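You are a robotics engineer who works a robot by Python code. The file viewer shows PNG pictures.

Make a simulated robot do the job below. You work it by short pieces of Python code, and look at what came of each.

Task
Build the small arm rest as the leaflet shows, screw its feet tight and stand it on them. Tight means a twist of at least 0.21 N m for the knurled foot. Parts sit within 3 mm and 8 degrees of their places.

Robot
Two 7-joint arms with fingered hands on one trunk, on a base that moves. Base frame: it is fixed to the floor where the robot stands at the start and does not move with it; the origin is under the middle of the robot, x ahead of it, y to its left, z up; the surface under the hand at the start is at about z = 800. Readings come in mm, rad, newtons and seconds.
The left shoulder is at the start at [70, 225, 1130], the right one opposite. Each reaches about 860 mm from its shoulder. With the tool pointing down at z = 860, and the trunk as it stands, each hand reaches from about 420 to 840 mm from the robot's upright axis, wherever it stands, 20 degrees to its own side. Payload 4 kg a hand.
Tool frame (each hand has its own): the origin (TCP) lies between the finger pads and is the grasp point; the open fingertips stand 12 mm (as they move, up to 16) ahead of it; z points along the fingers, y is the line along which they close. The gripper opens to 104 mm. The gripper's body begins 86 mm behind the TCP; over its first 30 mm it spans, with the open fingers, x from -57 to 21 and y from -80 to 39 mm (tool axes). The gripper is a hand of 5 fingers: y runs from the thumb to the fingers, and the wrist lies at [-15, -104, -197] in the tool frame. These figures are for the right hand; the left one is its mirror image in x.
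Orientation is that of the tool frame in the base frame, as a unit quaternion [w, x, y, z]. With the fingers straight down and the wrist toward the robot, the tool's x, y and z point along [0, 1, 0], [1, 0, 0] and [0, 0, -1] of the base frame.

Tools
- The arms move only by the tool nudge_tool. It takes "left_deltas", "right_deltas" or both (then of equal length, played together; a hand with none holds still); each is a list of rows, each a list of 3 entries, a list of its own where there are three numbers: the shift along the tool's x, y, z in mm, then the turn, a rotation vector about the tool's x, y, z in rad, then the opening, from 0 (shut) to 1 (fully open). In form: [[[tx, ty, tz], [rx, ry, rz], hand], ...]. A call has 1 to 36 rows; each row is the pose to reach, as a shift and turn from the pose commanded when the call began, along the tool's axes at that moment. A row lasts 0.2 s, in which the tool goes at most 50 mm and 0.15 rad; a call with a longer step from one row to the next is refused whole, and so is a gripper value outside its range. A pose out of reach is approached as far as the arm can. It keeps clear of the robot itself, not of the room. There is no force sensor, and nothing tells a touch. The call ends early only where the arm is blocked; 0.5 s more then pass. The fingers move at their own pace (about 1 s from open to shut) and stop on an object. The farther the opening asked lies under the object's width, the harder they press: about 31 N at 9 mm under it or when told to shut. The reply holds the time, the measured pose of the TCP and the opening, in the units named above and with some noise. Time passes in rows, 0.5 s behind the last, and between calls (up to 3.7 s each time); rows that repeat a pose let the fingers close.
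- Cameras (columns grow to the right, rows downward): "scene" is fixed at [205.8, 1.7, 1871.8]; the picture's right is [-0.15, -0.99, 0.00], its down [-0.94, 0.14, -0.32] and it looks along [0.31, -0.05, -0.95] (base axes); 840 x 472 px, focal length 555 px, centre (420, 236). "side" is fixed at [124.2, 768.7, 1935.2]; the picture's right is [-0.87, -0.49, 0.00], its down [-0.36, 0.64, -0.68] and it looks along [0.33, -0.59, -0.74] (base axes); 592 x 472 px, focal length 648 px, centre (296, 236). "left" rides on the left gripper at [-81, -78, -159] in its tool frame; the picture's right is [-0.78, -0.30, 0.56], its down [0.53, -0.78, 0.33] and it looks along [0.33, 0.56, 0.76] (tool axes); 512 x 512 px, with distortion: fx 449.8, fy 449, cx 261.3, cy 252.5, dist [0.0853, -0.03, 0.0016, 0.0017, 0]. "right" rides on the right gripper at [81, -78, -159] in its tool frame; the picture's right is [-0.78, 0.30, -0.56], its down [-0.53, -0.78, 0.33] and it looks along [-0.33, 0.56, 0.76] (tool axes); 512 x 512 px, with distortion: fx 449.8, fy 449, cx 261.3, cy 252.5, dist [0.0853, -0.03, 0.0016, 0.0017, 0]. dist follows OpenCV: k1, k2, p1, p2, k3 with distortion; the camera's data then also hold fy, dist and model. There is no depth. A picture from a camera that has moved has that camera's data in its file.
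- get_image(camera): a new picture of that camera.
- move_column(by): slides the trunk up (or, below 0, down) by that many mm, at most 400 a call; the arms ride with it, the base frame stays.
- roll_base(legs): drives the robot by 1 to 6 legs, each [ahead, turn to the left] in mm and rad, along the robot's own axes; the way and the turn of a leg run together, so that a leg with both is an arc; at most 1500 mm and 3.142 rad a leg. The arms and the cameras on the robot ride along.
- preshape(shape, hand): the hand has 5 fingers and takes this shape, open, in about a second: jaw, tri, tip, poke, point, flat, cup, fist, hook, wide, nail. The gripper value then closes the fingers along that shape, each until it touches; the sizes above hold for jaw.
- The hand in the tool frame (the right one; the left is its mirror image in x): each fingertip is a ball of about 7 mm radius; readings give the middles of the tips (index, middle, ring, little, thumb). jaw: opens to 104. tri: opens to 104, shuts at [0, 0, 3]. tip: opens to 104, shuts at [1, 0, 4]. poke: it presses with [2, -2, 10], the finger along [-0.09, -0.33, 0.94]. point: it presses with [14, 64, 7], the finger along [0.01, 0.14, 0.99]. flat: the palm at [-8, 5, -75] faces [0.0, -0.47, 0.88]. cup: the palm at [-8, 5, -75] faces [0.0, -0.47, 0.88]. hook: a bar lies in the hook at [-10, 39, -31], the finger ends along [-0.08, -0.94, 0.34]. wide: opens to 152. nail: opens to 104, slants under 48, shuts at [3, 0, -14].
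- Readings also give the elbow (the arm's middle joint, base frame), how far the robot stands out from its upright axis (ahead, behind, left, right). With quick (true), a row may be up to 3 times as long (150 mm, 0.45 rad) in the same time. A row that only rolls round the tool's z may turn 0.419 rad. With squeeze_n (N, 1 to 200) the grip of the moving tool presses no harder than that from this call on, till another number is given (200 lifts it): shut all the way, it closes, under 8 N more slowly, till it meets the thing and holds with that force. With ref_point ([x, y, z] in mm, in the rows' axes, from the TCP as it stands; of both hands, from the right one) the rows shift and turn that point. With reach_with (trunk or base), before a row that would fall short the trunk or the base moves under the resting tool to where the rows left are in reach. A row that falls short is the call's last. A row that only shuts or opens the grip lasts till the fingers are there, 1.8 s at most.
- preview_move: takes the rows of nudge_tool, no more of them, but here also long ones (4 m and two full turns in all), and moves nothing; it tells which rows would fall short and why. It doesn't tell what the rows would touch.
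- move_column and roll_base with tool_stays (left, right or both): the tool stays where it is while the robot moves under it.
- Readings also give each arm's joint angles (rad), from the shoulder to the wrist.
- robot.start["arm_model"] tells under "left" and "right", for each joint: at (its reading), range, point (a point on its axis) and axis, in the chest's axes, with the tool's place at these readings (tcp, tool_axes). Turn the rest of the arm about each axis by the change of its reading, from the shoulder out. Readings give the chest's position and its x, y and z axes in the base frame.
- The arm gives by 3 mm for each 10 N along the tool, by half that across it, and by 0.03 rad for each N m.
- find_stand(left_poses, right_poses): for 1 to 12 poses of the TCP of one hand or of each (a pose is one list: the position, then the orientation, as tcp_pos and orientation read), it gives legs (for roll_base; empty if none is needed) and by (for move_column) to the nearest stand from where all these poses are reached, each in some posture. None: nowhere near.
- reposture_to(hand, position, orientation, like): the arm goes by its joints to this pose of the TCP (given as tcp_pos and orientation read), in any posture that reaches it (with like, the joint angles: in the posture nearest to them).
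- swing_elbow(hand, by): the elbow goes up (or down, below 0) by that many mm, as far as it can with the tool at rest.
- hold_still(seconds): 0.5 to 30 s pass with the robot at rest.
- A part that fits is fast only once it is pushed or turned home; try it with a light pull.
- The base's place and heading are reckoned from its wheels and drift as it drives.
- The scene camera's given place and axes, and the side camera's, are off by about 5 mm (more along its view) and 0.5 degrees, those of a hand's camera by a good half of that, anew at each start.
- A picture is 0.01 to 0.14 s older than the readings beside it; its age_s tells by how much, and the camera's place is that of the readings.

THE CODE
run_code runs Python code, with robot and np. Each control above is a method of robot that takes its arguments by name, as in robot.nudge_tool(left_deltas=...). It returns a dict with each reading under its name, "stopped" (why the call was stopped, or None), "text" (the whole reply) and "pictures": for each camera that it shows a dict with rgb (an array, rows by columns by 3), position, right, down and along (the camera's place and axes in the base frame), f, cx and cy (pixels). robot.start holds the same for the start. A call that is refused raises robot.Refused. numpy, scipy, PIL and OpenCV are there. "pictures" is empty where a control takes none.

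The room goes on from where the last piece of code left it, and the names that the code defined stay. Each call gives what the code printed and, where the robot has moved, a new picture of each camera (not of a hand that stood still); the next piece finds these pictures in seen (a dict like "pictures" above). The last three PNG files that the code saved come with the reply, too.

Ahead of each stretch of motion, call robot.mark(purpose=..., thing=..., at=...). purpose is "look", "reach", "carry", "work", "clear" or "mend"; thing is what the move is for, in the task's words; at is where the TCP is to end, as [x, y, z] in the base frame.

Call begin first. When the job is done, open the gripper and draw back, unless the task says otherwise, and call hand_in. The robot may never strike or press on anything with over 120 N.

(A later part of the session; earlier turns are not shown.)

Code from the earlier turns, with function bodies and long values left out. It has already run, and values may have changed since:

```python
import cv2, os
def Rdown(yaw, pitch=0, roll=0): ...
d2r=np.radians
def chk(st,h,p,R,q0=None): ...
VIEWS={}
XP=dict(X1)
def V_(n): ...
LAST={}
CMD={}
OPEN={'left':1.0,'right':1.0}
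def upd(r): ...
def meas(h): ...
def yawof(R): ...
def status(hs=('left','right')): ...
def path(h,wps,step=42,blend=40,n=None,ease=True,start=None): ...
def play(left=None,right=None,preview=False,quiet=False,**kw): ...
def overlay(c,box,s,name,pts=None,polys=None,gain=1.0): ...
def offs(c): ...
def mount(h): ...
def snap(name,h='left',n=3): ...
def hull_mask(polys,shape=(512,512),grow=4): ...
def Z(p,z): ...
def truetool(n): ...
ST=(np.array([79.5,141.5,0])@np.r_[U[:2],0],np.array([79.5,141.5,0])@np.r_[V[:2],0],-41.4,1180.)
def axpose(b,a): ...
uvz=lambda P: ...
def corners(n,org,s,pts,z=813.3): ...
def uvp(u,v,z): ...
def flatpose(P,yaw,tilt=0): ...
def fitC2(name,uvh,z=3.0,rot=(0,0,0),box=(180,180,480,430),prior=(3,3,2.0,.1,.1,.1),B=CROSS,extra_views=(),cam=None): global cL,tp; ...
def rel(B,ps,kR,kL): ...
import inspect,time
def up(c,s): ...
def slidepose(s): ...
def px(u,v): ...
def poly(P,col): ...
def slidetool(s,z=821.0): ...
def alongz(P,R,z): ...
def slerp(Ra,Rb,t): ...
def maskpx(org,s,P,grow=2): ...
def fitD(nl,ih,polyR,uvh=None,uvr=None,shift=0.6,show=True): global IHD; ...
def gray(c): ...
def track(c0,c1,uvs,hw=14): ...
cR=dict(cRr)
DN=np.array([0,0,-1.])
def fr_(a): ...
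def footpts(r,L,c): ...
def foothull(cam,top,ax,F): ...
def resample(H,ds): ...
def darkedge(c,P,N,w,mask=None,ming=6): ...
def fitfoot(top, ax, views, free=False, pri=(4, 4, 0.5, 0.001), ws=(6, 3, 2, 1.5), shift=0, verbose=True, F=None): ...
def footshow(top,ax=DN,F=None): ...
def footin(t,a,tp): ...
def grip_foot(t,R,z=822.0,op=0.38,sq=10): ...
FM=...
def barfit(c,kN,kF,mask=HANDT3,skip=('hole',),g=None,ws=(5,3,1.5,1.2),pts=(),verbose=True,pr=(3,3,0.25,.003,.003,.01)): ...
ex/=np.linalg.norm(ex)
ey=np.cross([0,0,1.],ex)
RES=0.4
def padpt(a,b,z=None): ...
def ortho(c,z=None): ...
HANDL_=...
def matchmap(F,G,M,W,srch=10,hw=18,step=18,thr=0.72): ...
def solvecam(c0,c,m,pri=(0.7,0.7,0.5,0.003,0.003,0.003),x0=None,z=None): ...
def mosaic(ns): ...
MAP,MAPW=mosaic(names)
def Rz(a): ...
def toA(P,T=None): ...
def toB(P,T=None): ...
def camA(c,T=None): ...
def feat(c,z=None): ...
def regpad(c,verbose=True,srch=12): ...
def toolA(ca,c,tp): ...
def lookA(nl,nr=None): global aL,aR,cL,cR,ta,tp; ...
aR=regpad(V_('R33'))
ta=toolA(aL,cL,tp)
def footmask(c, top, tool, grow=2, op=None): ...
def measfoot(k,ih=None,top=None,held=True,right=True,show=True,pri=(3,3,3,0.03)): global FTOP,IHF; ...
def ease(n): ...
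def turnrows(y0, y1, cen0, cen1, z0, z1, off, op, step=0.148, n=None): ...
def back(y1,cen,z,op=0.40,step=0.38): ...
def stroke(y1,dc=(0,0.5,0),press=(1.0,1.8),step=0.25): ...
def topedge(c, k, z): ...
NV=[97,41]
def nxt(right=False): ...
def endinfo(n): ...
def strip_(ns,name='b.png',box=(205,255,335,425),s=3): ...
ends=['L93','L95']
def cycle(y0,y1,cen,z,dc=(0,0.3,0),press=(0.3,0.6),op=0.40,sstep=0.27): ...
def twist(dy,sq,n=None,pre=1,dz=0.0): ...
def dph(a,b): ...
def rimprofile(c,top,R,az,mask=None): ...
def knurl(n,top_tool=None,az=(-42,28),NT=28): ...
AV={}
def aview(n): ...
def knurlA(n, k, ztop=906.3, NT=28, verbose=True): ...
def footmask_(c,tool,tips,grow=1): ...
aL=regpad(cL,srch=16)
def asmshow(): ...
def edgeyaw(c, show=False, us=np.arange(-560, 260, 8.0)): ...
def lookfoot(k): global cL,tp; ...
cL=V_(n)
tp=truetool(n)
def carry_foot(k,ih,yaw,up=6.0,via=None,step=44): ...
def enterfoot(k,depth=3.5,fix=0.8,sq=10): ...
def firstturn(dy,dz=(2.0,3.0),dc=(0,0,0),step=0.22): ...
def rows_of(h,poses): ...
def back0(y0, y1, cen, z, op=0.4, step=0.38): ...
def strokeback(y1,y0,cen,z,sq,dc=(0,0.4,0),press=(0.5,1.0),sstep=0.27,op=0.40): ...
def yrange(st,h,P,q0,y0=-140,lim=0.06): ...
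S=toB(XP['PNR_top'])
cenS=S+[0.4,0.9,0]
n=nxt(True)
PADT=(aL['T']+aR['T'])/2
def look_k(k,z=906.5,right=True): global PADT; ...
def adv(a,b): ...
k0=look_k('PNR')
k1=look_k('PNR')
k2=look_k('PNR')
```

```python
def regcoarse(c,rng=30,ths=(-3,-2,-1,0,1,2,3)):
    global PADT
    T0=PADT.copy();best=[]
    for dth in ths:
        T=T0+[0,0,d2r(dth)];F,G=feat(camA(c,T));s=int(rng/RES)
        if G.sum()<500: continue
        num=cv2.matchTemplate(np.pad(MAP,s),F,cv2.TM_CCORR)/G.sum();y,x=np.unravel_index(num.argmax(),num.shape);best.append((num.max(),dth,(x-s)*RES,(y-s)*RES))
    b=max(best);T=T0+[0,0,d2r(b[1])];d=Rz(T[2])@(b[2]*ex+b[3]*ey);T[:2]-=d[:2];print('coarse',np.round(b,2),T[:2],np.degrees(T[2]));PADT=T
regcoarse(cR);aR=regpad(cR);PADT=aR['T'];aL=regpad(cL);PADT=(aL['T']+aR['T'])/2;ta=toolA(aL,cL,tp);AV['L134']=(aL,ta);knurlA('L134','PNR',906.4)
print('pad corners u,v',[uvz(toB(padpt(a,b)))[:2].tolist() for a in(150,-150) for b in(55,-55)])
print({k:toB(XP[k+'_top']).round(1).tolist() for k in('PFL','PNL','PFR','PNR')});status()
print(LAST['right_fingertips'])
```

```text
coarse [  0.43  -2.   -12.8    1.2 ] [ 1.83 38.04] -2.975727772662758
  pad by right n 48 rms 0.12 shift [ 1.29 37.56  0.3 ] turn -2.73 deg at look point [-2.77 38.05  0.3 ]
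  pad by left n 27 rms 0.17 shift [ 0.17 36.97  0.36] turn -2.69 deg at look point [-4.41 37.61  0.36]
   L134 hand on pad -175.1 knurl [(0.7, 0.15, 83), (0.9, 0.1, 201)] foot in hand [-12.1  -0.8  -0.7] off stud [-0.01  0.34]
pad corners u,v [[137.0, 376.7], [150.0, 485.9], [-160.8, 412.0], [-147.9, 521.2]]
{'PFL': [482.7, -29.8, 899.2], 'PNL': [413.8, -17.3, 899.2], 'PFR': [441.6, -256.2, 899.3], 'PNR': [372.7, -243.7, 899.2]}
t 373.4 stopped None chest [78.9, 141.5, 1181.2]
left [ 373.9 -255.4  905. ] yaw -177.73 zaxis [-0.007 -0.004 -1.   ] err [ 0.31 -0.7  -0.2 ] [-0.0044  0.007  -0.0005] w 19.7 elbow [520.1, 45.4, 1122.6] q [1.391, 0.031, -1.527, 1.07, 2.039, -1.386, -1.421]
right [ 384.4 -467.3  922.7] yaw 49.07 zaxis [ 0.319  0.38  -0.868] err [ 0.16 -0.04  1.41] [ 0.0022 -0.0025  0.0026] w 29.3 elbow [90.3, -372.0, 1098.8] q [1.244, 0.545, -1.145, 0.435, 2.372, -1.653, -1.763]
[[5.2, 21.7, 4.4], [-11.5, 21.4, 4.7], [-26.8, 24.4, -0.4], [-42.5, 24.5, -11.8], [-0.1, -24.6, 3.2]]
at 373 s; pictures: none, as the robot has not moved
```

```python
qL=np.array(LAST['left_joint angles']);qR=np.array(LAST['right_joint angles'])
PP=toB(padpt(40.,0.,845));RP=Rdown(d2r(-180));print(PP,chk(ST,'left',PP,RP,qL))
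for k in('PFR','PNR'):
    q=qR.copy()
    for yw in(40,20,0,-20,-40,-60):
        e,q,mg,el=chk(ST,'right',Z(toB(XP[k+'_top']),905.5),Rdown(d2r(yw)),q);print(k,yw,round(e,1),q.round(2),round(mg.min(),2),np.argmin(mg),el.round())
print(mount('right'),mount('left'))
```

```text
[434.83 -97.41 845.  ] (np.float64(3.807431655503313e-13), array([ 1.2 ,  0.53, -1.48,  1.59,  1.9 , -1.37, -1.45]), array([1.76, 0.93, 1.09, 0.92, 0.97, 0.64, 1.55]), array([ 586.2 ,  192.87, 1075.78]))
PFR 40 0.0 [ 1.25  0.63 -1.35  1.6   1.64 -1.04 -0.56] 0.91 3 [  65. -383. 1096.]
PFR 20 0.0 [ 1.24  0.68 -1.37  1.75  1.34 -0.96 -0.03] 0.76 3 [  49. -387. 1097.]
PFR 0 0.0 [ 1.23  0.67 -1.38  1.87  1.01 -1.04  0.52] 0.65 3 [  49. -386. 1093.]
PFR -20 0.0 [ 1.23  0.62 -1.4   1.93  0.78 -1.24  0.97] 0.58 3 [  65. -381. 1089.]
PFR -40 0.0 [ 1.31  0.54 -1.51  1.93  0.7  -1.45  1.39] 0.56 5 [  95. -375. 1105.]
PFR -60 0.0 [ 1.49  0.42 -1.72  1.87  0.81 -1.58  1.83] 0.43 5 [ 137. -365. 1151.]
PNR 40 0.0 [ 1.15  0.81 -1.28  1.87  1.58 -1.05 -0.48] 0.64 3 [  -0. -390. 1088.]
PNR 20 0.0 [ 1.14  0.86 -1.3   2.01  1.27 -0.99  0.04] 0.5 3 [ -15. -391. 1089.]
PNR 0 0.0 [ 1.12  0.85 -1.31  2.12  0.95 -1.09  0.57] 0.4 3 [ -13. -390. 1084.]
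PNR -20 0.0 [ 1.14  0.79 -1.36  2.18  0.72 -1.3   1.02] 0.33 3 [   8. -388. 1080.]
PNR -40 0.0 [ 1.27  0.69 -1.52  2.19  0.66 -1.52  1.47] 0.33 3 [  46. -389. 1103.]
PNR -60 0.0 [ 1.52  0.55 -1.79  2.13  0.8  -1.63  1.96] 0.37 5 [  98. -383. 1162.]
(array([  80.01,  -77.97, -158.29]), array([[-0.78,  0.29, -0.56],
       [-0.53, -0.78,  0.33],
       [-0.33,  0.56,  0.76]])) (array([ -81.1 ,  -79.12, -159.1 ]), array([[-0.78, -0.29,  0.56],
       [ 0.53, -0.78,  0.33],
       [ 0.34,  0.55,  0.76]]))
at 373 s; pictures: none, as the robot has not moved
```

```python
robot.mark(purpose='reach',thing='knurled foot',at=Z(toB(XP['PFR_top']),905).tolist())
r=upd(robot.preshape(shape='tri',hand='right'));OPEN['right']=1.0;print(r['stopped'],LAST['right_fingertips'])
p0,R0=CMD['left'];OPEN['left']=0.40
Lp=[(p0,R0,0.40)]+path('left',[(p0+[0,0,30],None,0.40),(Z(PP,925)+[-8,-15,0],RP,0.0),(Z(PP,850),RP,0.0)],step=40,blend=25)+[(Z(PP,843),RP,0.0),(Z(PP,839),RP,0.0)]
OPEN['left']=0.0
SR=toB(XP['PFR_top']);RR=Rdown(d2r(30));pr0,Rr0=CMD['right']
Rp=path('right',[(np.array([415,-345,950.]),slerp(Rr0,RR,0.7),0.42),(Z(SR,930),RR,0.42)],n=8,blend=40)
Rp=[(pr0,Rr0,o) for o in np.linspace(0.8,0.42,len(Lp)-8)]+[(p,R,0.42) for p,R,o in Rp]
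print([p[0].round().tolist() for p in Lp]);print([p[0].round().tolist() for p in Rp])
r=play(left=Lp,right=Rp,preview=True)
```

```text
None [[7.7, 54.8, 3.8], [-9.1, 58.5, 3.8], [-24.5, -7.2, -51.1], [-35.9, -8.7, -55.6], [0.0, -59.1, 1.9]]
[[374.0, -255.0, 905.0], [374.0, -254.0, 925.0], [385.0, -223.0, 933.0], [398.0, -189.0, 931.0], [411.0, -155.0, 928.0], [423.0, -122.0, 923.0], [430.0, -106.0, 893.0], [433.0, -100.0, 864.0], [435.0, -97.0, 850.0], [435.0, -97.0, 843.0], [435.0, -97.0, 839.0]]
[[384.0, -467.0, 921.0], [384.0, -467.0, 921.0], [384.0, -467.0, 921.0], [388.0, -451.0, 925.0], [396.0, -421.0, 932.0], [403.0, -392.0, 939.0], [411.0, -361.0, 945.0], [420.0, -328.0, 945.0], [430.0, -295.0, 939.0], [438.0, -269.0, 933.0], [442.0, -256.0, 930.0]]
11 rows: every row is in reach
left fingertips at the last pose, as now bent (base frame): [[418.0, -89.0, 835.0], [421.0, -107.0, 836.0], [441.0, -123.0, 901.0], [442.0, -135.0, 906.0], [452.0, -99.0, 837.0]]
right fingertips at the last pose, as now bent (base frame): [[485.0, -221.0, 927.0], [496.0, -235.0, 927.0], [448.0, -281.0, 982.0], [451.0, -291.0, 987.0], [390.0, -285.0, 929.0]]
at 374 s; pictures: scene, right, side
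```

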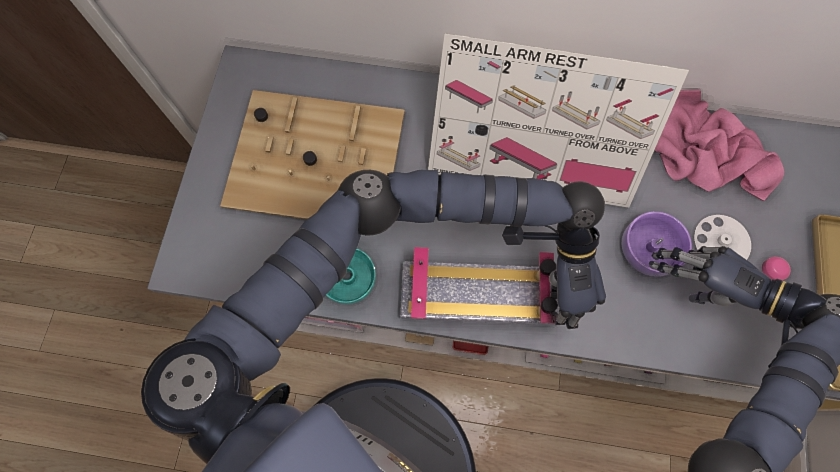

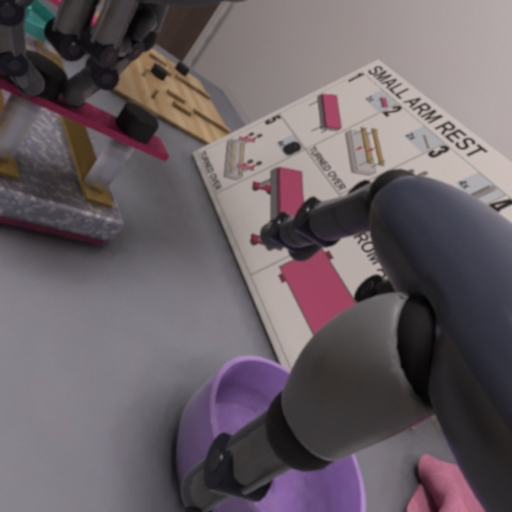

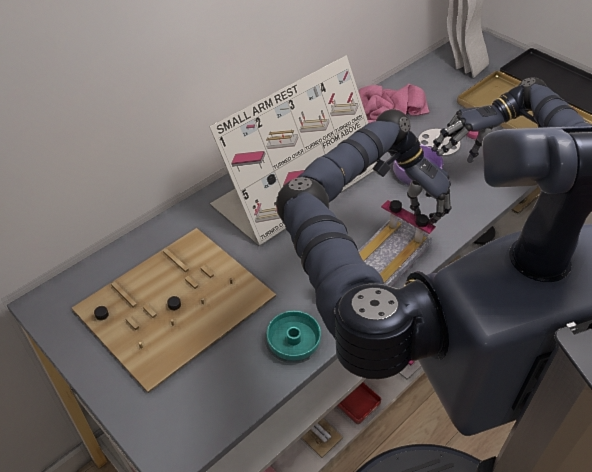

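```python
Lp[1]=(Lp[1][0]+[0,0,3],)+Lp[1][1:];Lp[2]=(Lp[2][0]+[0,0,3],)+Lp[2][1:]
r=play(left=Lp,right=Rp,squeeze_n=20)
print(LAST['left_fingertips'],LAST['right_fingertips'])
def mirror(f): return lambda u:f(np.c_[522.6-u[:,0],u[:,1]])
HANDR_=mirror(HANDL_);FMR=mirror(FM)
src_=inspect.getsource(feat).replace("if c['cam']=='left': b|=~HANDL_(proj(c,P))","b|=~(HANDL_ if c['cam']=='left' else HANDR_)(proj(c,P))");exec(src_)
def lookR():
    global cR,tpR,aR,taR
    n='R%d'%NV[1];NV[1]+=1;snap(n,'right');cR=V_(n);tpR=truetool(n);aR=regpad(cR)
    if aR is None: aR=camA(cR)
    taR=toolA(aR,cR,tpR);AV[n]=(aR,taR);return n
n=lookR();offs(VIEWS[n])
t,a=fitfoot(Z(XP['PFR_top'],906.3),DN,[(aR,footmask_(aR,taR,LAST['right_fingertips']),0.3)],pri=(3,3,0.1,0.001));footin(t,a,taR);print(t-XP['PFR_top'])
overlay(aR,(40,180,360,500),3,'a.png',polys=footshow(t,a),gain=1.3)
```

```text
t 377.8 stopped None chest [79.4, 142.6, 1182.9]
left [434.6 -99.4 842.9] yaw -179.84 zaxis [ 0.003 -0.006 -1.   ] err [-0.23 -1.99  3.9 ] [-0.0057 -0.0028  0.0028] w 0.0 elbow [589.8, 187.7, 1095.0] q [1.271, 0.527, -1.587, 1.587, 1.957, -1.297, -1.48]
right [ 439.5 -254.8  931.8] yaw 30.10 zaxis [ 0.006 -0.001 -1.   ] err [-2.13  1.41  1.8 ] [-0.0013 -0.0062  0.0017] w 43.4 elbow [56.5, -396.7, 1143.4] q [1.429, 0.681, -1.543, 1.709, 1.62, -0.895, -0.283]
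[[-9.1, 1.6, 3.0], [11.1, -0.6, 1.3], [24.4, -7.1, -57.7], [36.0, -7.9, -63.8], [0.0, -1.1, 0.9]] [[8.2, 28.2, 4.5], [-9.6, 29.0, 3.6], [-25.1, -7.0, -55.1], [-37.0, -8.3, -61.2], [-0.3, -30.0, 2.9]]
  pad by right n 73 rms 0.12 shift [ 1.5  37.88  0.95] turn -2.81 deg at look point [-1.   38.24  0.95]
campose [ 439.86 -253.93  931.85] yaw 30.11 minus cmd [-1.77  2.28  1.85] [-0.0019 -0.0038  0.002 ]
 foot [ 446.3  -292.61  906.26] axis [ 0. -0. -1.]  [(70, -0.14, 0.2)] sd [0.08 0.06 0.1  0.   0.  ] shift []
  foot in hand [-2.36  0.93 24.67] axis [ 0. -0.  1.]
[-0.23  0.07  6.97]
at 378 s; pictures: scene, right, left, side, a.png
```

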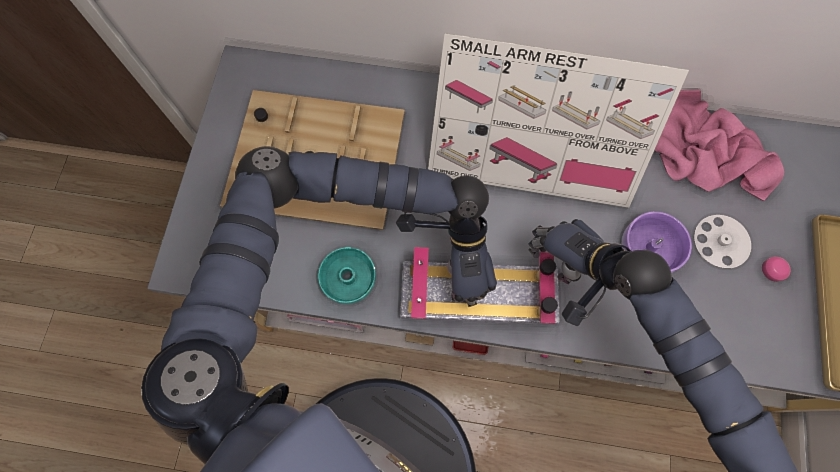

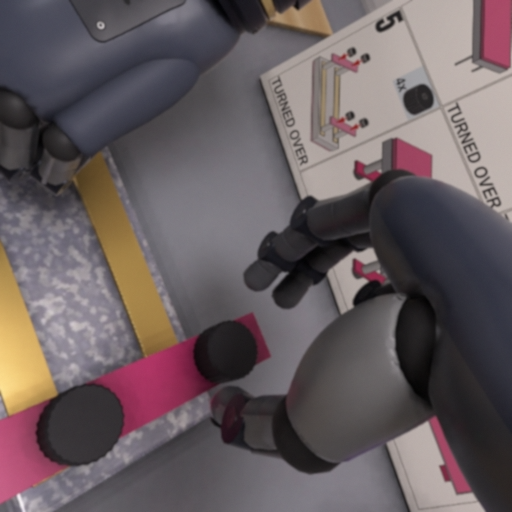

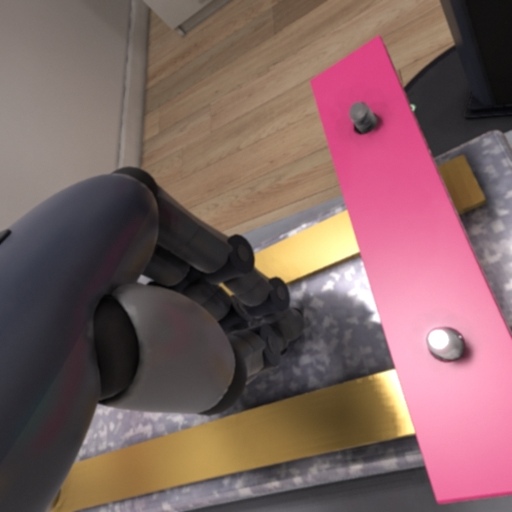

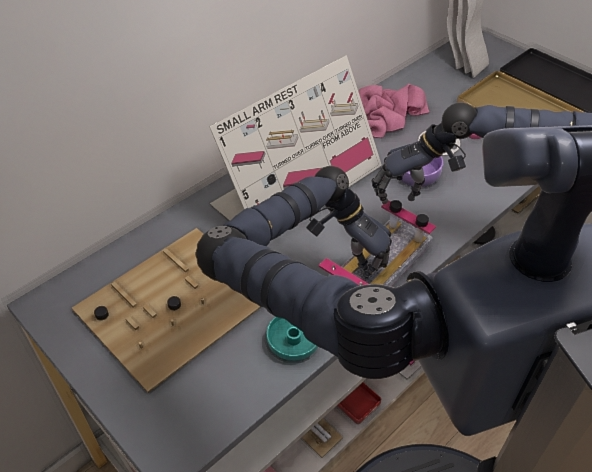

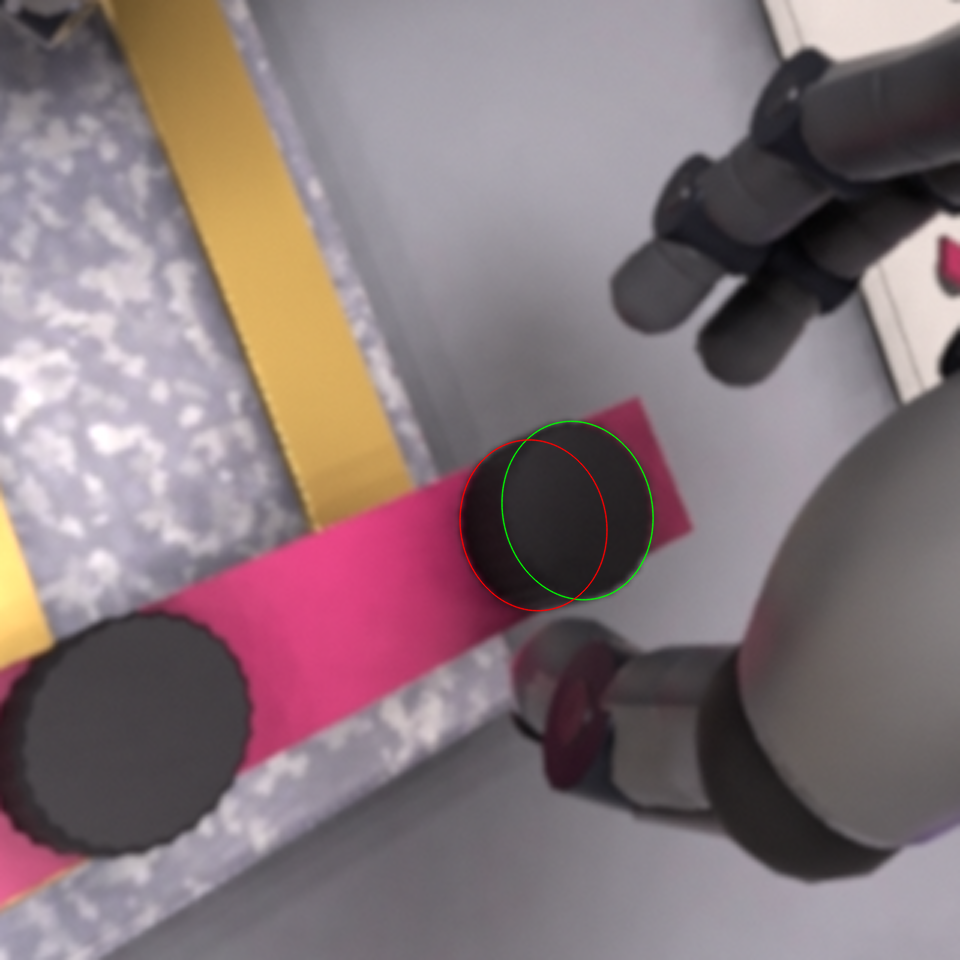

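```python
def knurlH(n,k,ztop=906.3,NT=28):
    o=knurlA(n,k,ztop);v=[(x[0],x[1]*x[2]) for x in o if x[2]>0];yw=yawof(AV[n][1][1])
    if not v: return np.nan,yw
    zc=sum(w*np.exp(2j*np.pi*a/(360/28)) for a,w in v);return (np.angle(zc)/(2*np.pi)*360/28)%(360/28),yw
def lagof(h):
    tt=tpR if h=='right' else tp;cy=yawof(CMD[h][1]);f=lambda a:(a+180)%360-180
    return f(yawof(tt[1])-cy),f(yawof(meas(h)[1])-cy)
k_R0=knurlH(n,'PFR')
ih=taR[1].T@(t-taR[0]);pr0,Rr0=CMD['right'];d=Rr0@(ih-[0.5,-0.3,-1.6]);print(d)
p0,R0=CMD['left']
Rp=[(pr0+d*[1,1,f],Rr0,0.42) for f in(0.4,0.82,1.0)]+[(pr0+d,Rr0,0.0)]*2
Lp=[(p0-[0,0,z],R0,0.0) for z in(2.0,4.0,5.0,5.0,5.0)]
robot.mark(purpose='work',thing='knurled foot',at=Z(SR,905).tolist())
r=play(left=Lp,right=Rp,squeeze_n=31);print(LAST['left_fingertips'],LAST['right_fingertips'])
n=lookR();k_R1=knurlH(n,'PFR');adv(k_R0,k_R1);print('lag',lagof('right'));overlay(aR,(150,220,350,440),4,'a.png',gain=1.6)
```

```text
R74 hand on pad 32.9 knurl [(2.6, 0.1, 253), (2.0, 0.08, 251)] foot in hand [-2.3  0.9 24.6] off stud [-0.24  0.07]
[  2.5   -1.86 -26.27]
t 381.3 stopped None chest [78.0, 141.9, 1182.2]
left [433.9 -97.5 842.4] yaw -179.84 zaxis [ 0.001 -0.004 -1.   ] err [-0.93 -0.09  8.4 ] [-0.0042 -0.0014  0.0028] w 0.0 elbow [594.4, 190.8, 1097.4] q [1.267, 0.525, -1.585, 1.581, 1.958, -1.299, -1.482]
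right [ 443.2 -257.   904.2] yaw 30.16 zaxis [ 0.007  0.    -1.   ] err [-0.93  1.07  0.47] [ 0.0005 -0.0072  0.0027] w 16.9 elbow [59.4, -388.8, 1129.8] q [1.377, 0.665, -1.552, 1.667, 1.599, -0.86, -0.319]
[[-6.6, 0.4, 2.9], [9.0, -2.0, 0.1], [24.7, -4.6, -65.1], [36.7, -6.5, -70.0], [-0.2, 2.9, -0.5]] [[9.0, 17.4, 4.5], [-8.9, 15.0, 2.7], [-25.5, -5.9, -66.4], [-37.4, -5.9, -71.0], [-0.1, -17.9, 2.5]]
  pad by right n 74 rms 0.10 shift [ 1.73 37.43  0.88] turn -2.80 deg at look point [-0.62 37.78  0.88]
   R75 hand on pad 32.9 knurl [(7.0, 0.21, 43), (2.3, 0.11, 168)] foot in hand [ 1.6 -0.1 -2.9] off stud [-0.32  0.09]
  hand 0.0  foot 1.0 (mod 12.9)
lag (np.float64(0.14667178167570682), np.float64(0.15561871333648014))
at 382 s; pictures: scene, right, side, a.png
```

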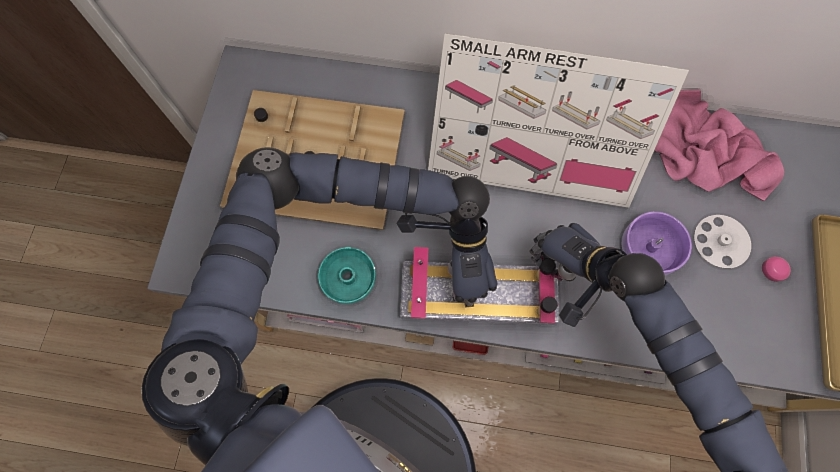

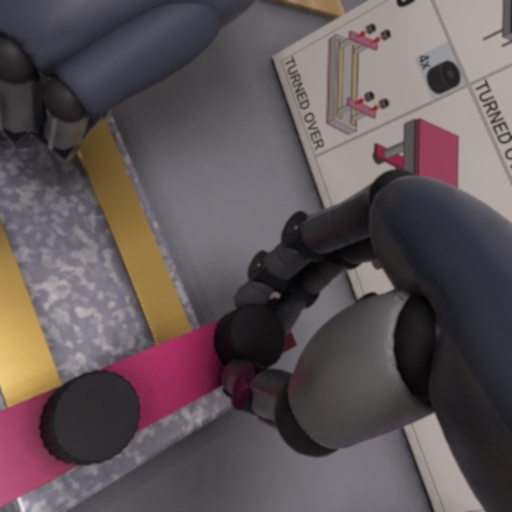

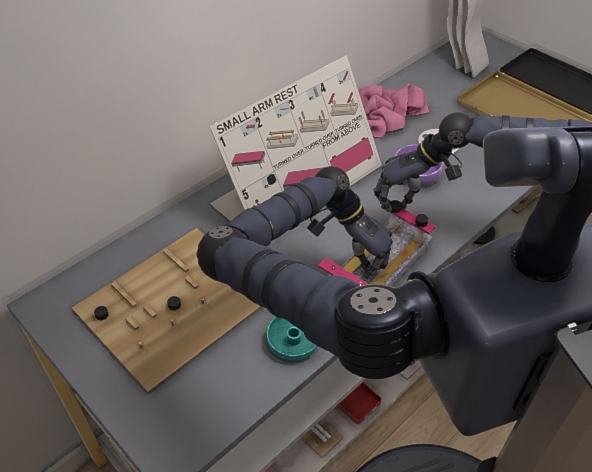

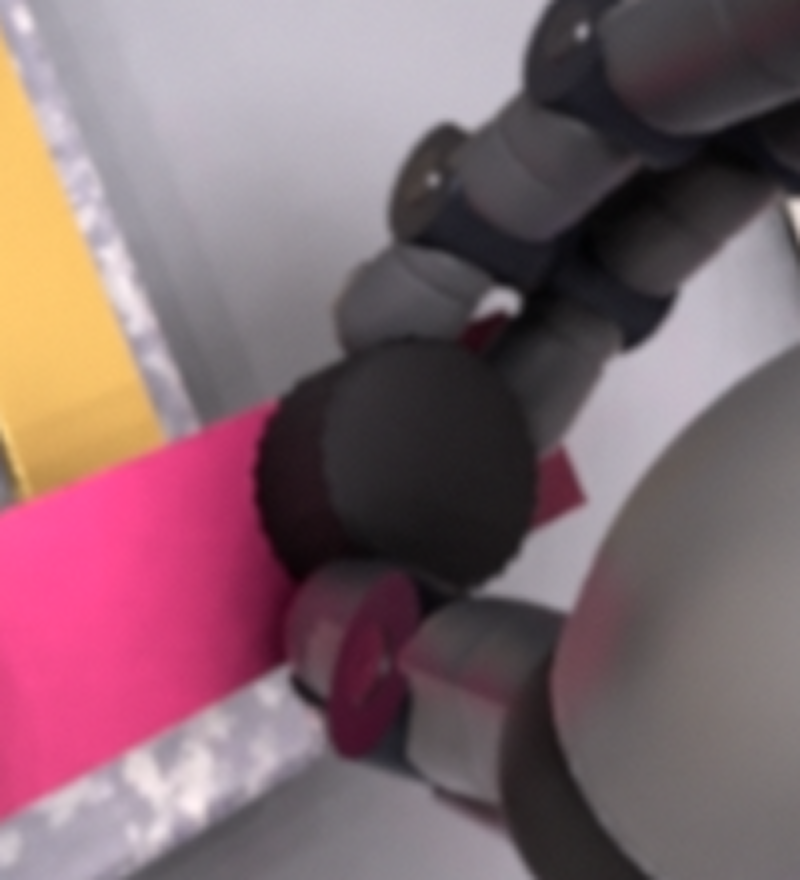

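```python
def twistH(h,dy,cen_tool,sq=31,dz=0.0,n=2):
    p0,R0=CMD[h];c0=p0+R0@np.r_[cen_tool[:2],0];ps=[]
    for f in np.linspace(0,1,n+1)[1:]:
        Q=Rz(d2r(dy*f));ps.append((c0+Q@(p0-c0)+[0,0,dz*f],Q@R0,0.0))
    return play(**{h:ps},squeeze_n=sq,quiet=True)
def knurlH(n,k,ztop=906.3,NT=28):
    o=knurlA(n,k,ztop);v=[(x[0],x[2]**2) for x in o if x[2]>55];yw=yawof(AV[n][1][1])
    if not v: return np.nan,yw
    zc=sum(w*np.exp(2j*np.pi*a/(360/28)) for a,w in v);return (np.angle(zc)/(2*np.pi)*360/28)%(360/28),yw
kp=(2.3,k_R1[1]);seqn=[n]
for i in range(2):
    r=twistH('right',-9,[1.0,-0.1],dz=0.8 if i==0 else 0);n=lookR();seqn.append(n);kn=knurlH(n,'PFR');dh,dk=adv(kp,kn);print('   lag',np.round(lagof('right'),2),'tips',np.array(LAST['right_fingertips'])[[0,1,4]].tolist(),'left',np.round(meas('left')[0]-CMD['left'][0],1));kp=kn
    if not(dk<-4) or np.linalg.norm((aR['T']-PADT)[:2])>3: break
strip_(seqn,box=(180,255,310,425))
```

```text
pad by right n 66 rms 0.15 shift [ 3.32 37.18  0.91] turn -2.50 deg at look point [ 0.98 37.49  0.91]
   R76 hand on pad 23.7 knurl [(0.5, 0.12, 58), (12.1, 0.09, 180)] foot in hand [ 0.   0.9 -2.7] off stud [-0.25  0.12]
  hand -9.2  foot -2.9 (mod 12.9)
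   lag [0.24 0.19] tips [[7.9, 15.9, 4.4], [-9.2, 15.6, 2.6], [-2.8, -16.6, 2.5]] left [-1.9 -3.   8. ]
at 385 s; pictures: scene, right, side, b.png
```

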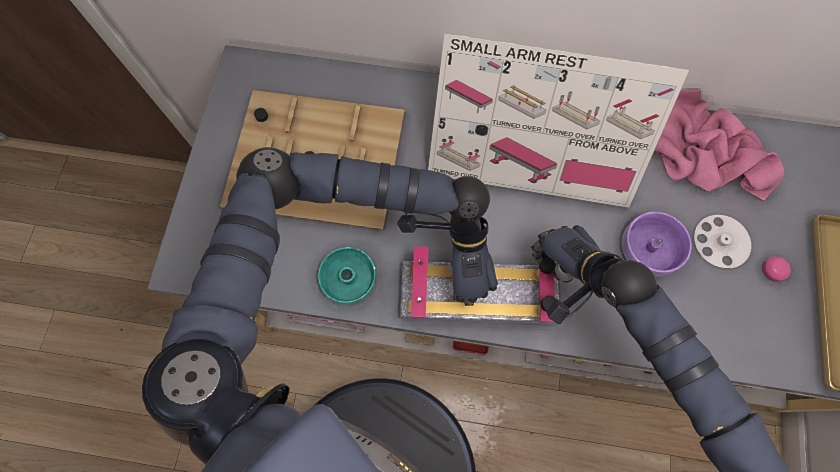

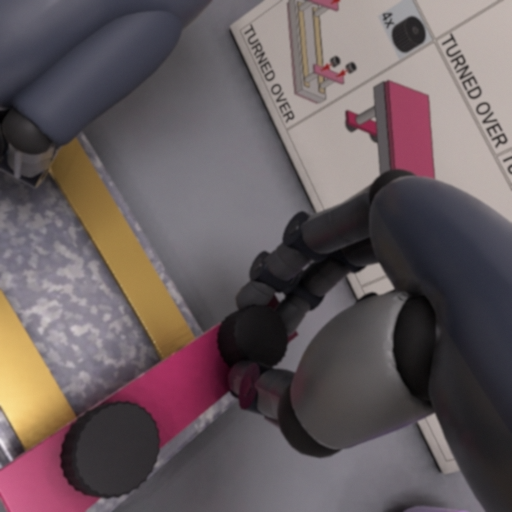

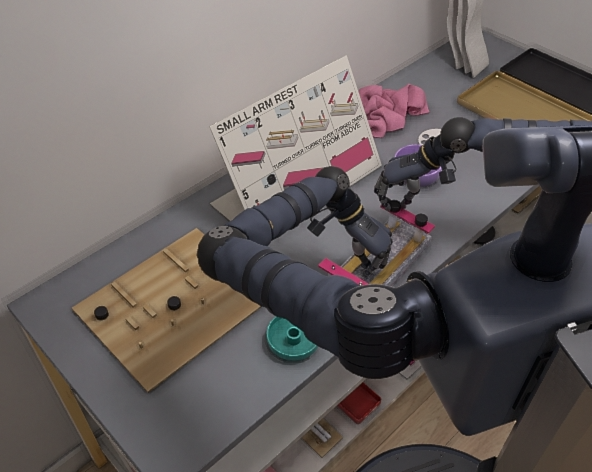

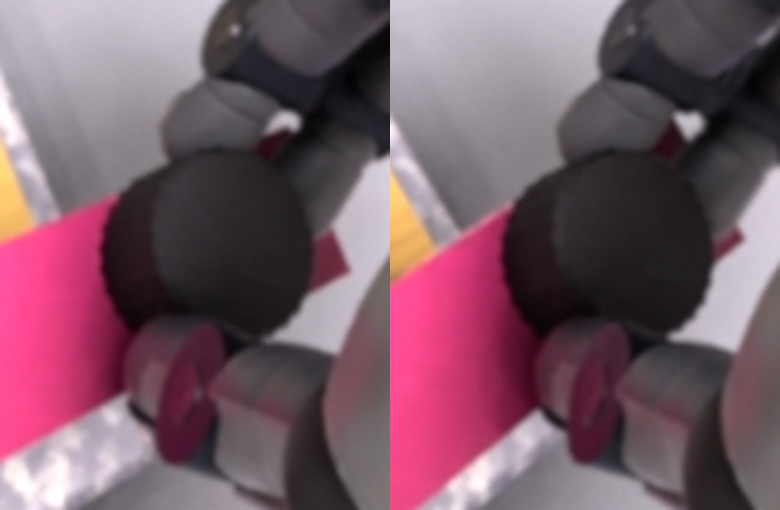

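```python
def stepR(k,dy=-9,cen=(0.5,0.5),sq=31):
    global kp
    r=twistH('right',dy,list(cen),sq=sq);n=lookR();seqn.append(n);kn=knurlH(n,k);dh,dk=adv(kp,kn)
    print('   lag',np.round(lagof('right'),2),'err',np.round(tpR[0]-CMD['right'][0],1),'tips',np.array(LAST['right_fingertips'])[[0,1,4]].tolist(),'left',np.round(meas('left')[0]-CMD['left'][0],1),'t',LAST['time_s']);kp=kn;return dk
dk=stepR('PFR');strip_(seqn[-4:],box=(180,255,310,425))
```

```text
pad by right n 59 rms 0.09 shift [ 3.79 36.56  0.79] turn -2.43 deg at look point [ 1.32 36.83  0.79]
   R77 hand on pad 15.1 knurl [(6.0, 0.11, 62), (6.1, 0.15, 179)] foot in hand [-0.2  0.9 -2.9] off stud [-0.3   0.15]
  hand -8.7  foot -6.1 (mod 12.9)
   lag [0.66 0.59] err [ 0.1  1.4 -0.3] tips [[7.9, 15.9, 4.4], [-11.2, 14.4, 3.1], [-2.8, -16.6, 2.5]] left [-0.6 -2.1  5.9] t 386.0
at 386 s; pictures: scene, right, side, b.png
```

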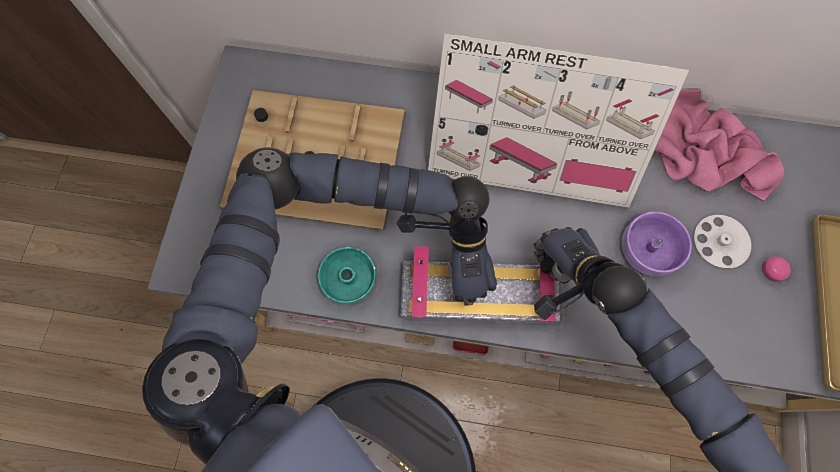

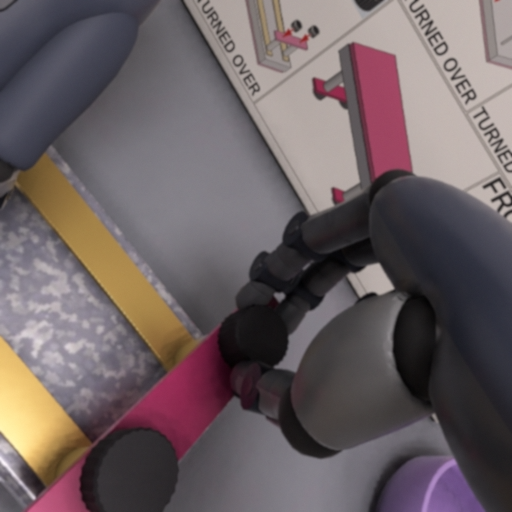

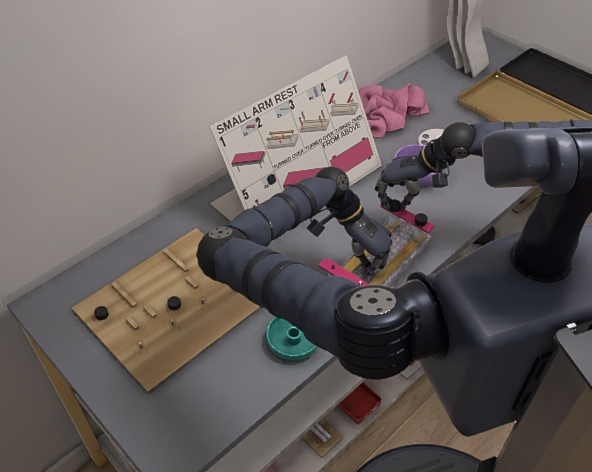

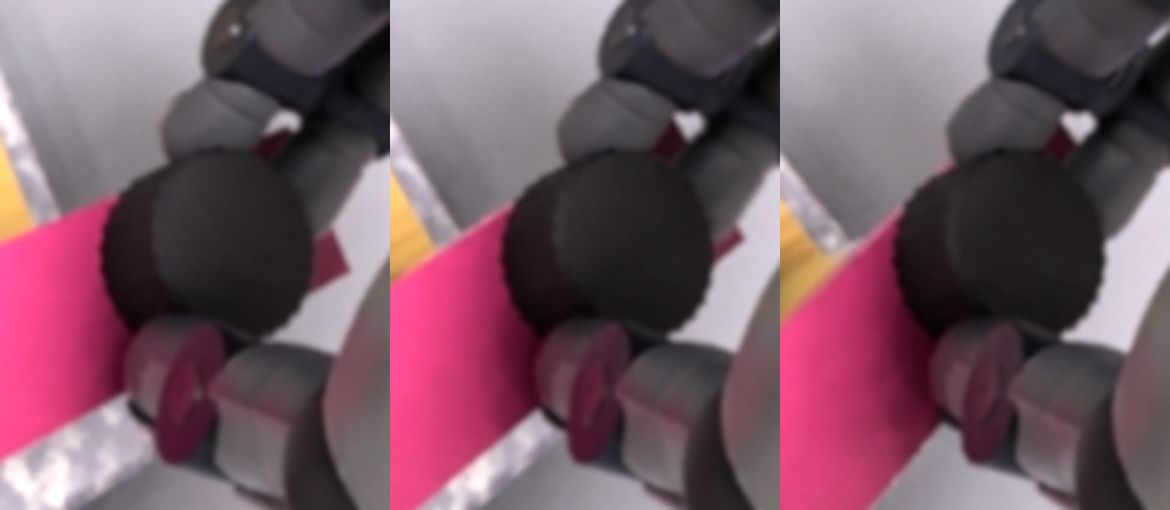

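```python
for i in range(2):
    dk=stepR('PFR',cen=(0.0,0.8))
    if not(dk<-2.5) or lagof('right')[0]>0.85 or np.linalg.norm((aR['T']-PADT)[:2])>6: break
strip_(seqn[-4:],box=(180,255,310,425))
```

```text
pad by right n 55 rms 0.11 shift [ 3.88 36.7   0.66] turn -2.87 deg at look point [ 0.65 37.13  0.66]
   R78 hand on pad 6.5 knurl [(11.1, 0.16, 60), (9.8, 0.13, 105)] foot in hand [-0.5  0.5 -3. ] off stud [-0.51  0.15]
  hand -8.6  foot -8.8 (mod 12.9)
   lag [0.64 0.56] err [-0.4  1.8 -0.5] tips [[8.9, 14.5, 4.2], [-11.2, 14.4, 3.1], [3.8, -16.8, 2.1]] left [-3.1 -2.6  7.3] t 387.6
  pad by right n 57 rms 0.14 shift [ 3.87 36.31  0.98] turn -3.06 deg at look point [-0.11 36.87  0.98]
   R79 hand on pad -2.3 knurl [(11.3, 0.14, 82), (9.5, 0.14, 96)] foot in hand [-1.2 -0.6 -2.9] off stud [-0.63  0.22]
  hand -8.8  foot 0.1 (mod 12.9)
   lag [0.61 0.73] err [ 0.2  2.  -0.1] tips [[7.0, 14.5, 2.8], [-9.0, 16.6, 2.2], [5.3, -15.7, 3.2]] left [-0.1 -4.3  7.5] t 388.5
at 389 s; pictures: scene, right, side, b.png
```

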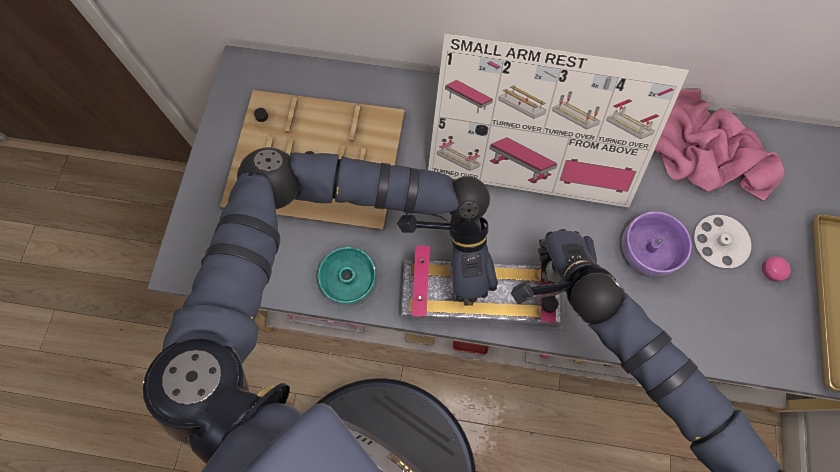

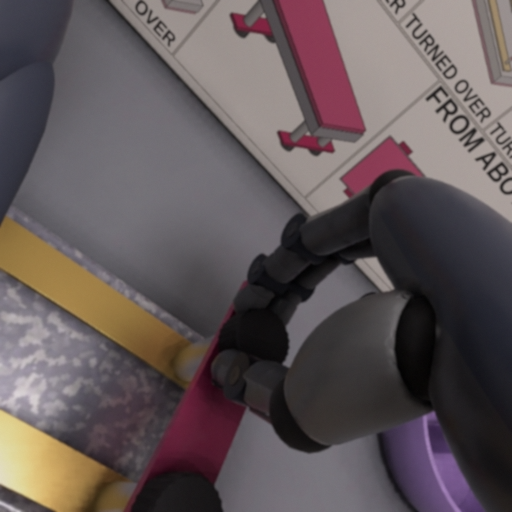

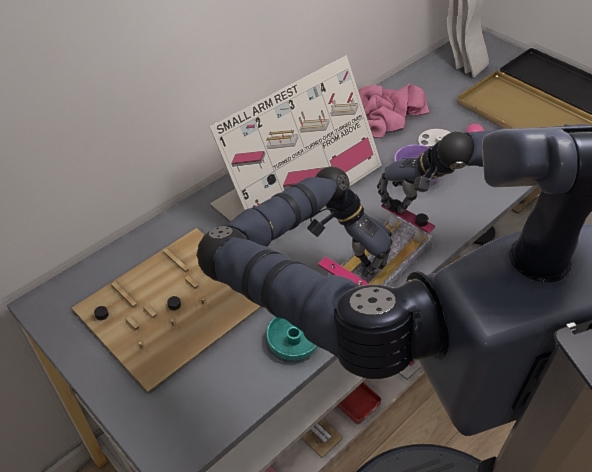

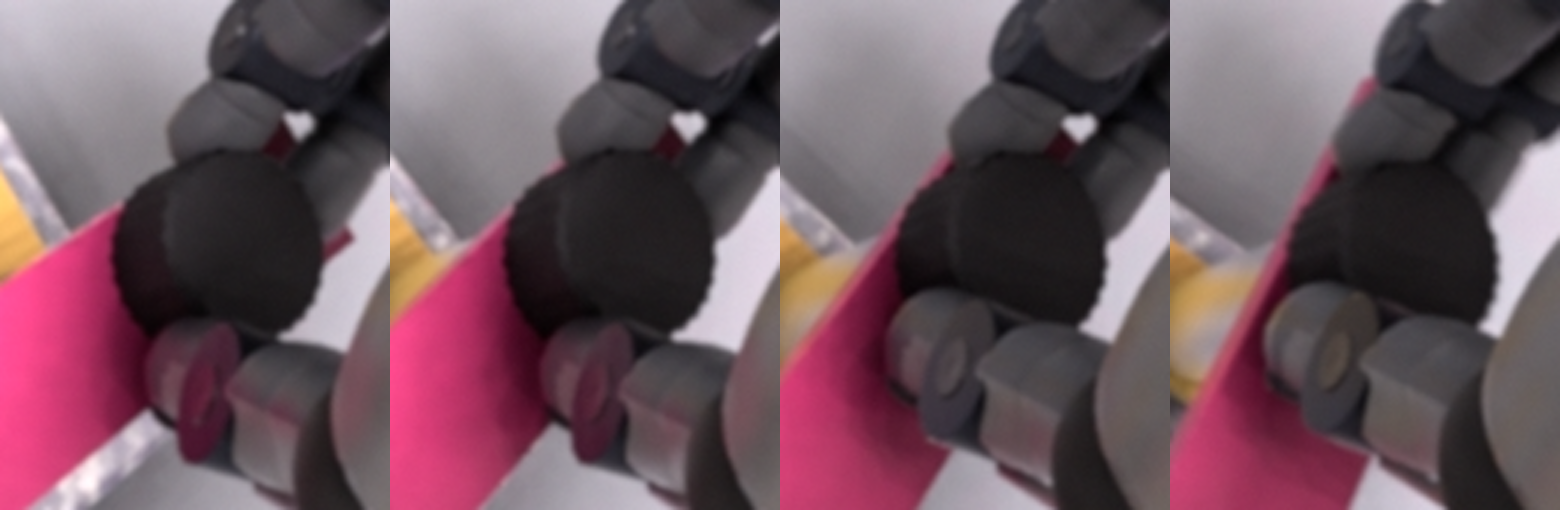

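```python
nA=n=seqn[-1];lagA=lagof('right');pr0,Rr0=CMD['right']
r=play(right=[(pr0,Rr0,0.42)],squeeze_n=31,quiet=True)
n=lookR();kn=knurlH(n,'PFR');adv(kp,kn);lagB=lagof('right');print('lag before',np.round(lagA,2),'after',np.round(lagB,2),'err',np.round(tpR[0]-CMD['right'][0],1),'t',LAST['time_s'])
print('hand on pad',yawof(AV[nA][1][1]),yawof(AV[n][1][1]))
PADT=aR['T']-np.array([0.5,0.3,0])
overlay(aR,(150,220,350,440),4,'a.png',gain=1.6)
```

```text
pad by right n 57 rms 0.12 shift [ 4.43 34.94  0.9 ] turn -3.18 deg at look point [ 0.29 35.53  0.9 ]
   R80 hand on pad -2.8 knurl [(9.9, 0.15, 176), (10.3, 0.1, 187)] foot in hand [-1.4  0.2 -1.3] off stud [-0.29  0.35]
  hand -0.5  foot -0.1 (mod 12.9)
lag before [0.61 0.73] after [0.02 0.  ] err [0.1 1.  1.4] t 393.2
hand on pad -2.3348657708303096 -2.806719991645271
at 394 s; pictures: scene, right, side, a.png
```

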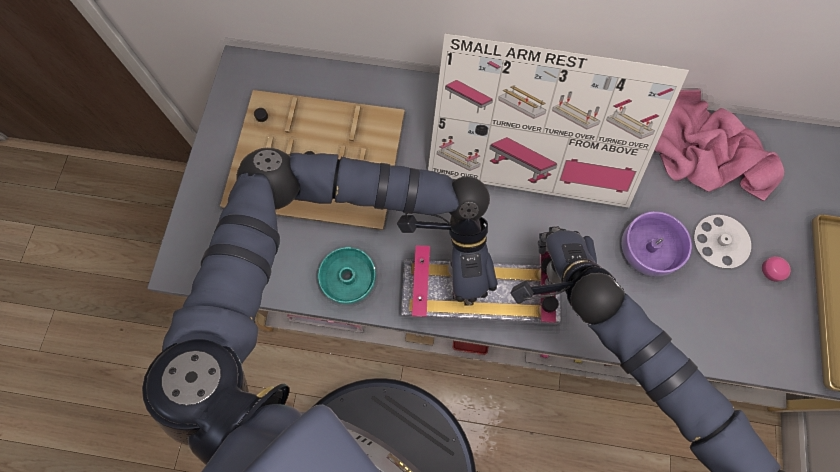

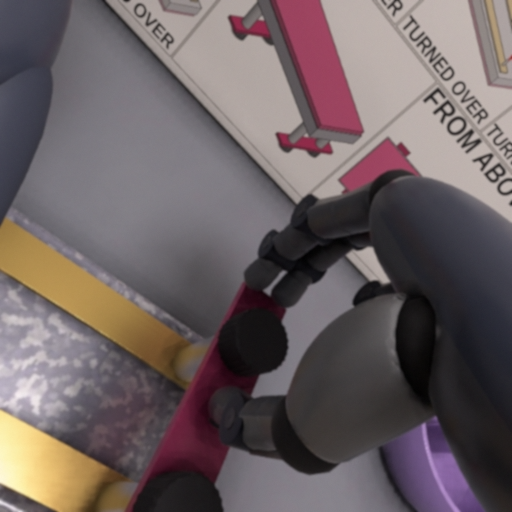

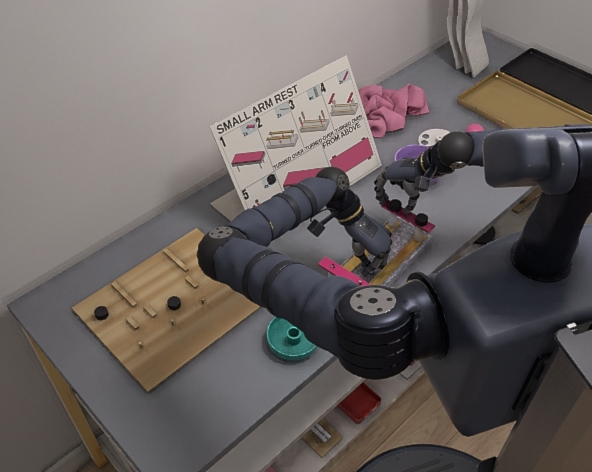

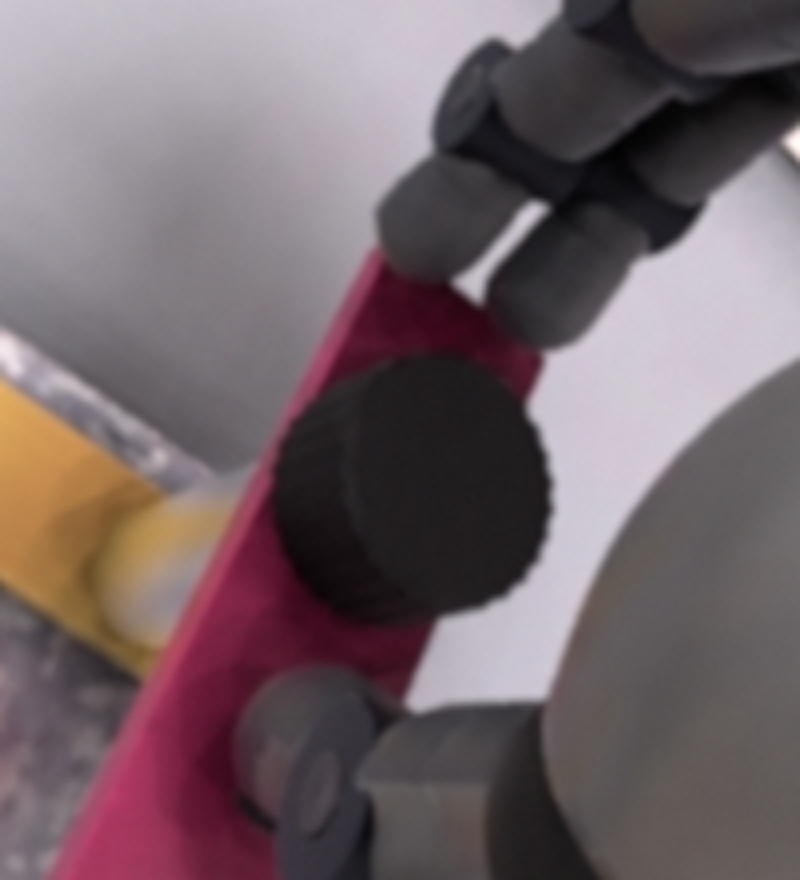

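```python
SN=toB(XP['PNR_top']);pr0,Rr0=CMD['right'];RR=Rdown(d2r(35))
Rp=path('right',[(pr0+[0,0,26],None,0.42),(Z(SN,930)+[1.2,-1.3,0],RR,0.42),(Z(SN,921)+[1.2,-1.3,0],RR,0.42)],step=40,blend=12);print([p[0].round().tolist() for p in Rp])
robot.mark(purpose='reach',thing='knurled foot',at=Z(SN,905).tolist())
r=play(right=Rp,squeeze_n=31)
n=lookR();seqn=[n]
t,a=fitfoot(Z(XP['PNR_top'],906.3),DN,[(aR,footmask_(aR,taR,LAST['right_fingertips']),0.3)],pri=(3,3,0.1,0.001));footin(t,a,taR);print(t-XP['PNR_top']);kp=knurlH(n,'PNR')
```

```text
[[443.0, -258.0, 925.0], [432.0, -256.0, 930.0], [421.0, -254.0, 930.0], [410.0, -252.0, 930.0], [399.0, -251.0, 930.0], [388.0, -249.0, 930.0], [379.0, -248.0, 929.0], [376.0, -247.0, 921.0]]
t 396.1 stopped None chest [78.8, 141.4, 1185.4]
right [ 374.6 -246.9  921.9] yaw 35.08 zaxis [ 0.002  0.004 -1.   ] err [-1.6   0.28  0.9 ] [ 0.0035 -0.0018  0.0013] w 45.0 elbow [-1.0, -400.4, 1145.9] q [1.405, 0.85, -1.569, 1.901, 1.649, -0.873, -0.367]
  pad by right n 86 rms 0.11 shift [ 2.85 34.64  0.5 ] turn -3.05 deg at look point [ 1.95 34.88  0.5 ]
 foot [ 377.18 -283.36  906.27] axis [-0. -0. -1.]  [(73, -0.13, 0.28)] sd [0.08 0.05 0.1  0.   0.  ] shift []
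  foot in hand [-0.23  0.06 15.54] axis [-0. -0.  1.]
[0.12 0.09 7.02]
   R81 hand on pad 38.1 knurl [(1.3, 0.13, 221), (1.6, 0.1, 222)] foot in hand [-0.2  0.1 15.5] off stud [0.11 0.08]
at 397 s; pictures: scene, right, side
```

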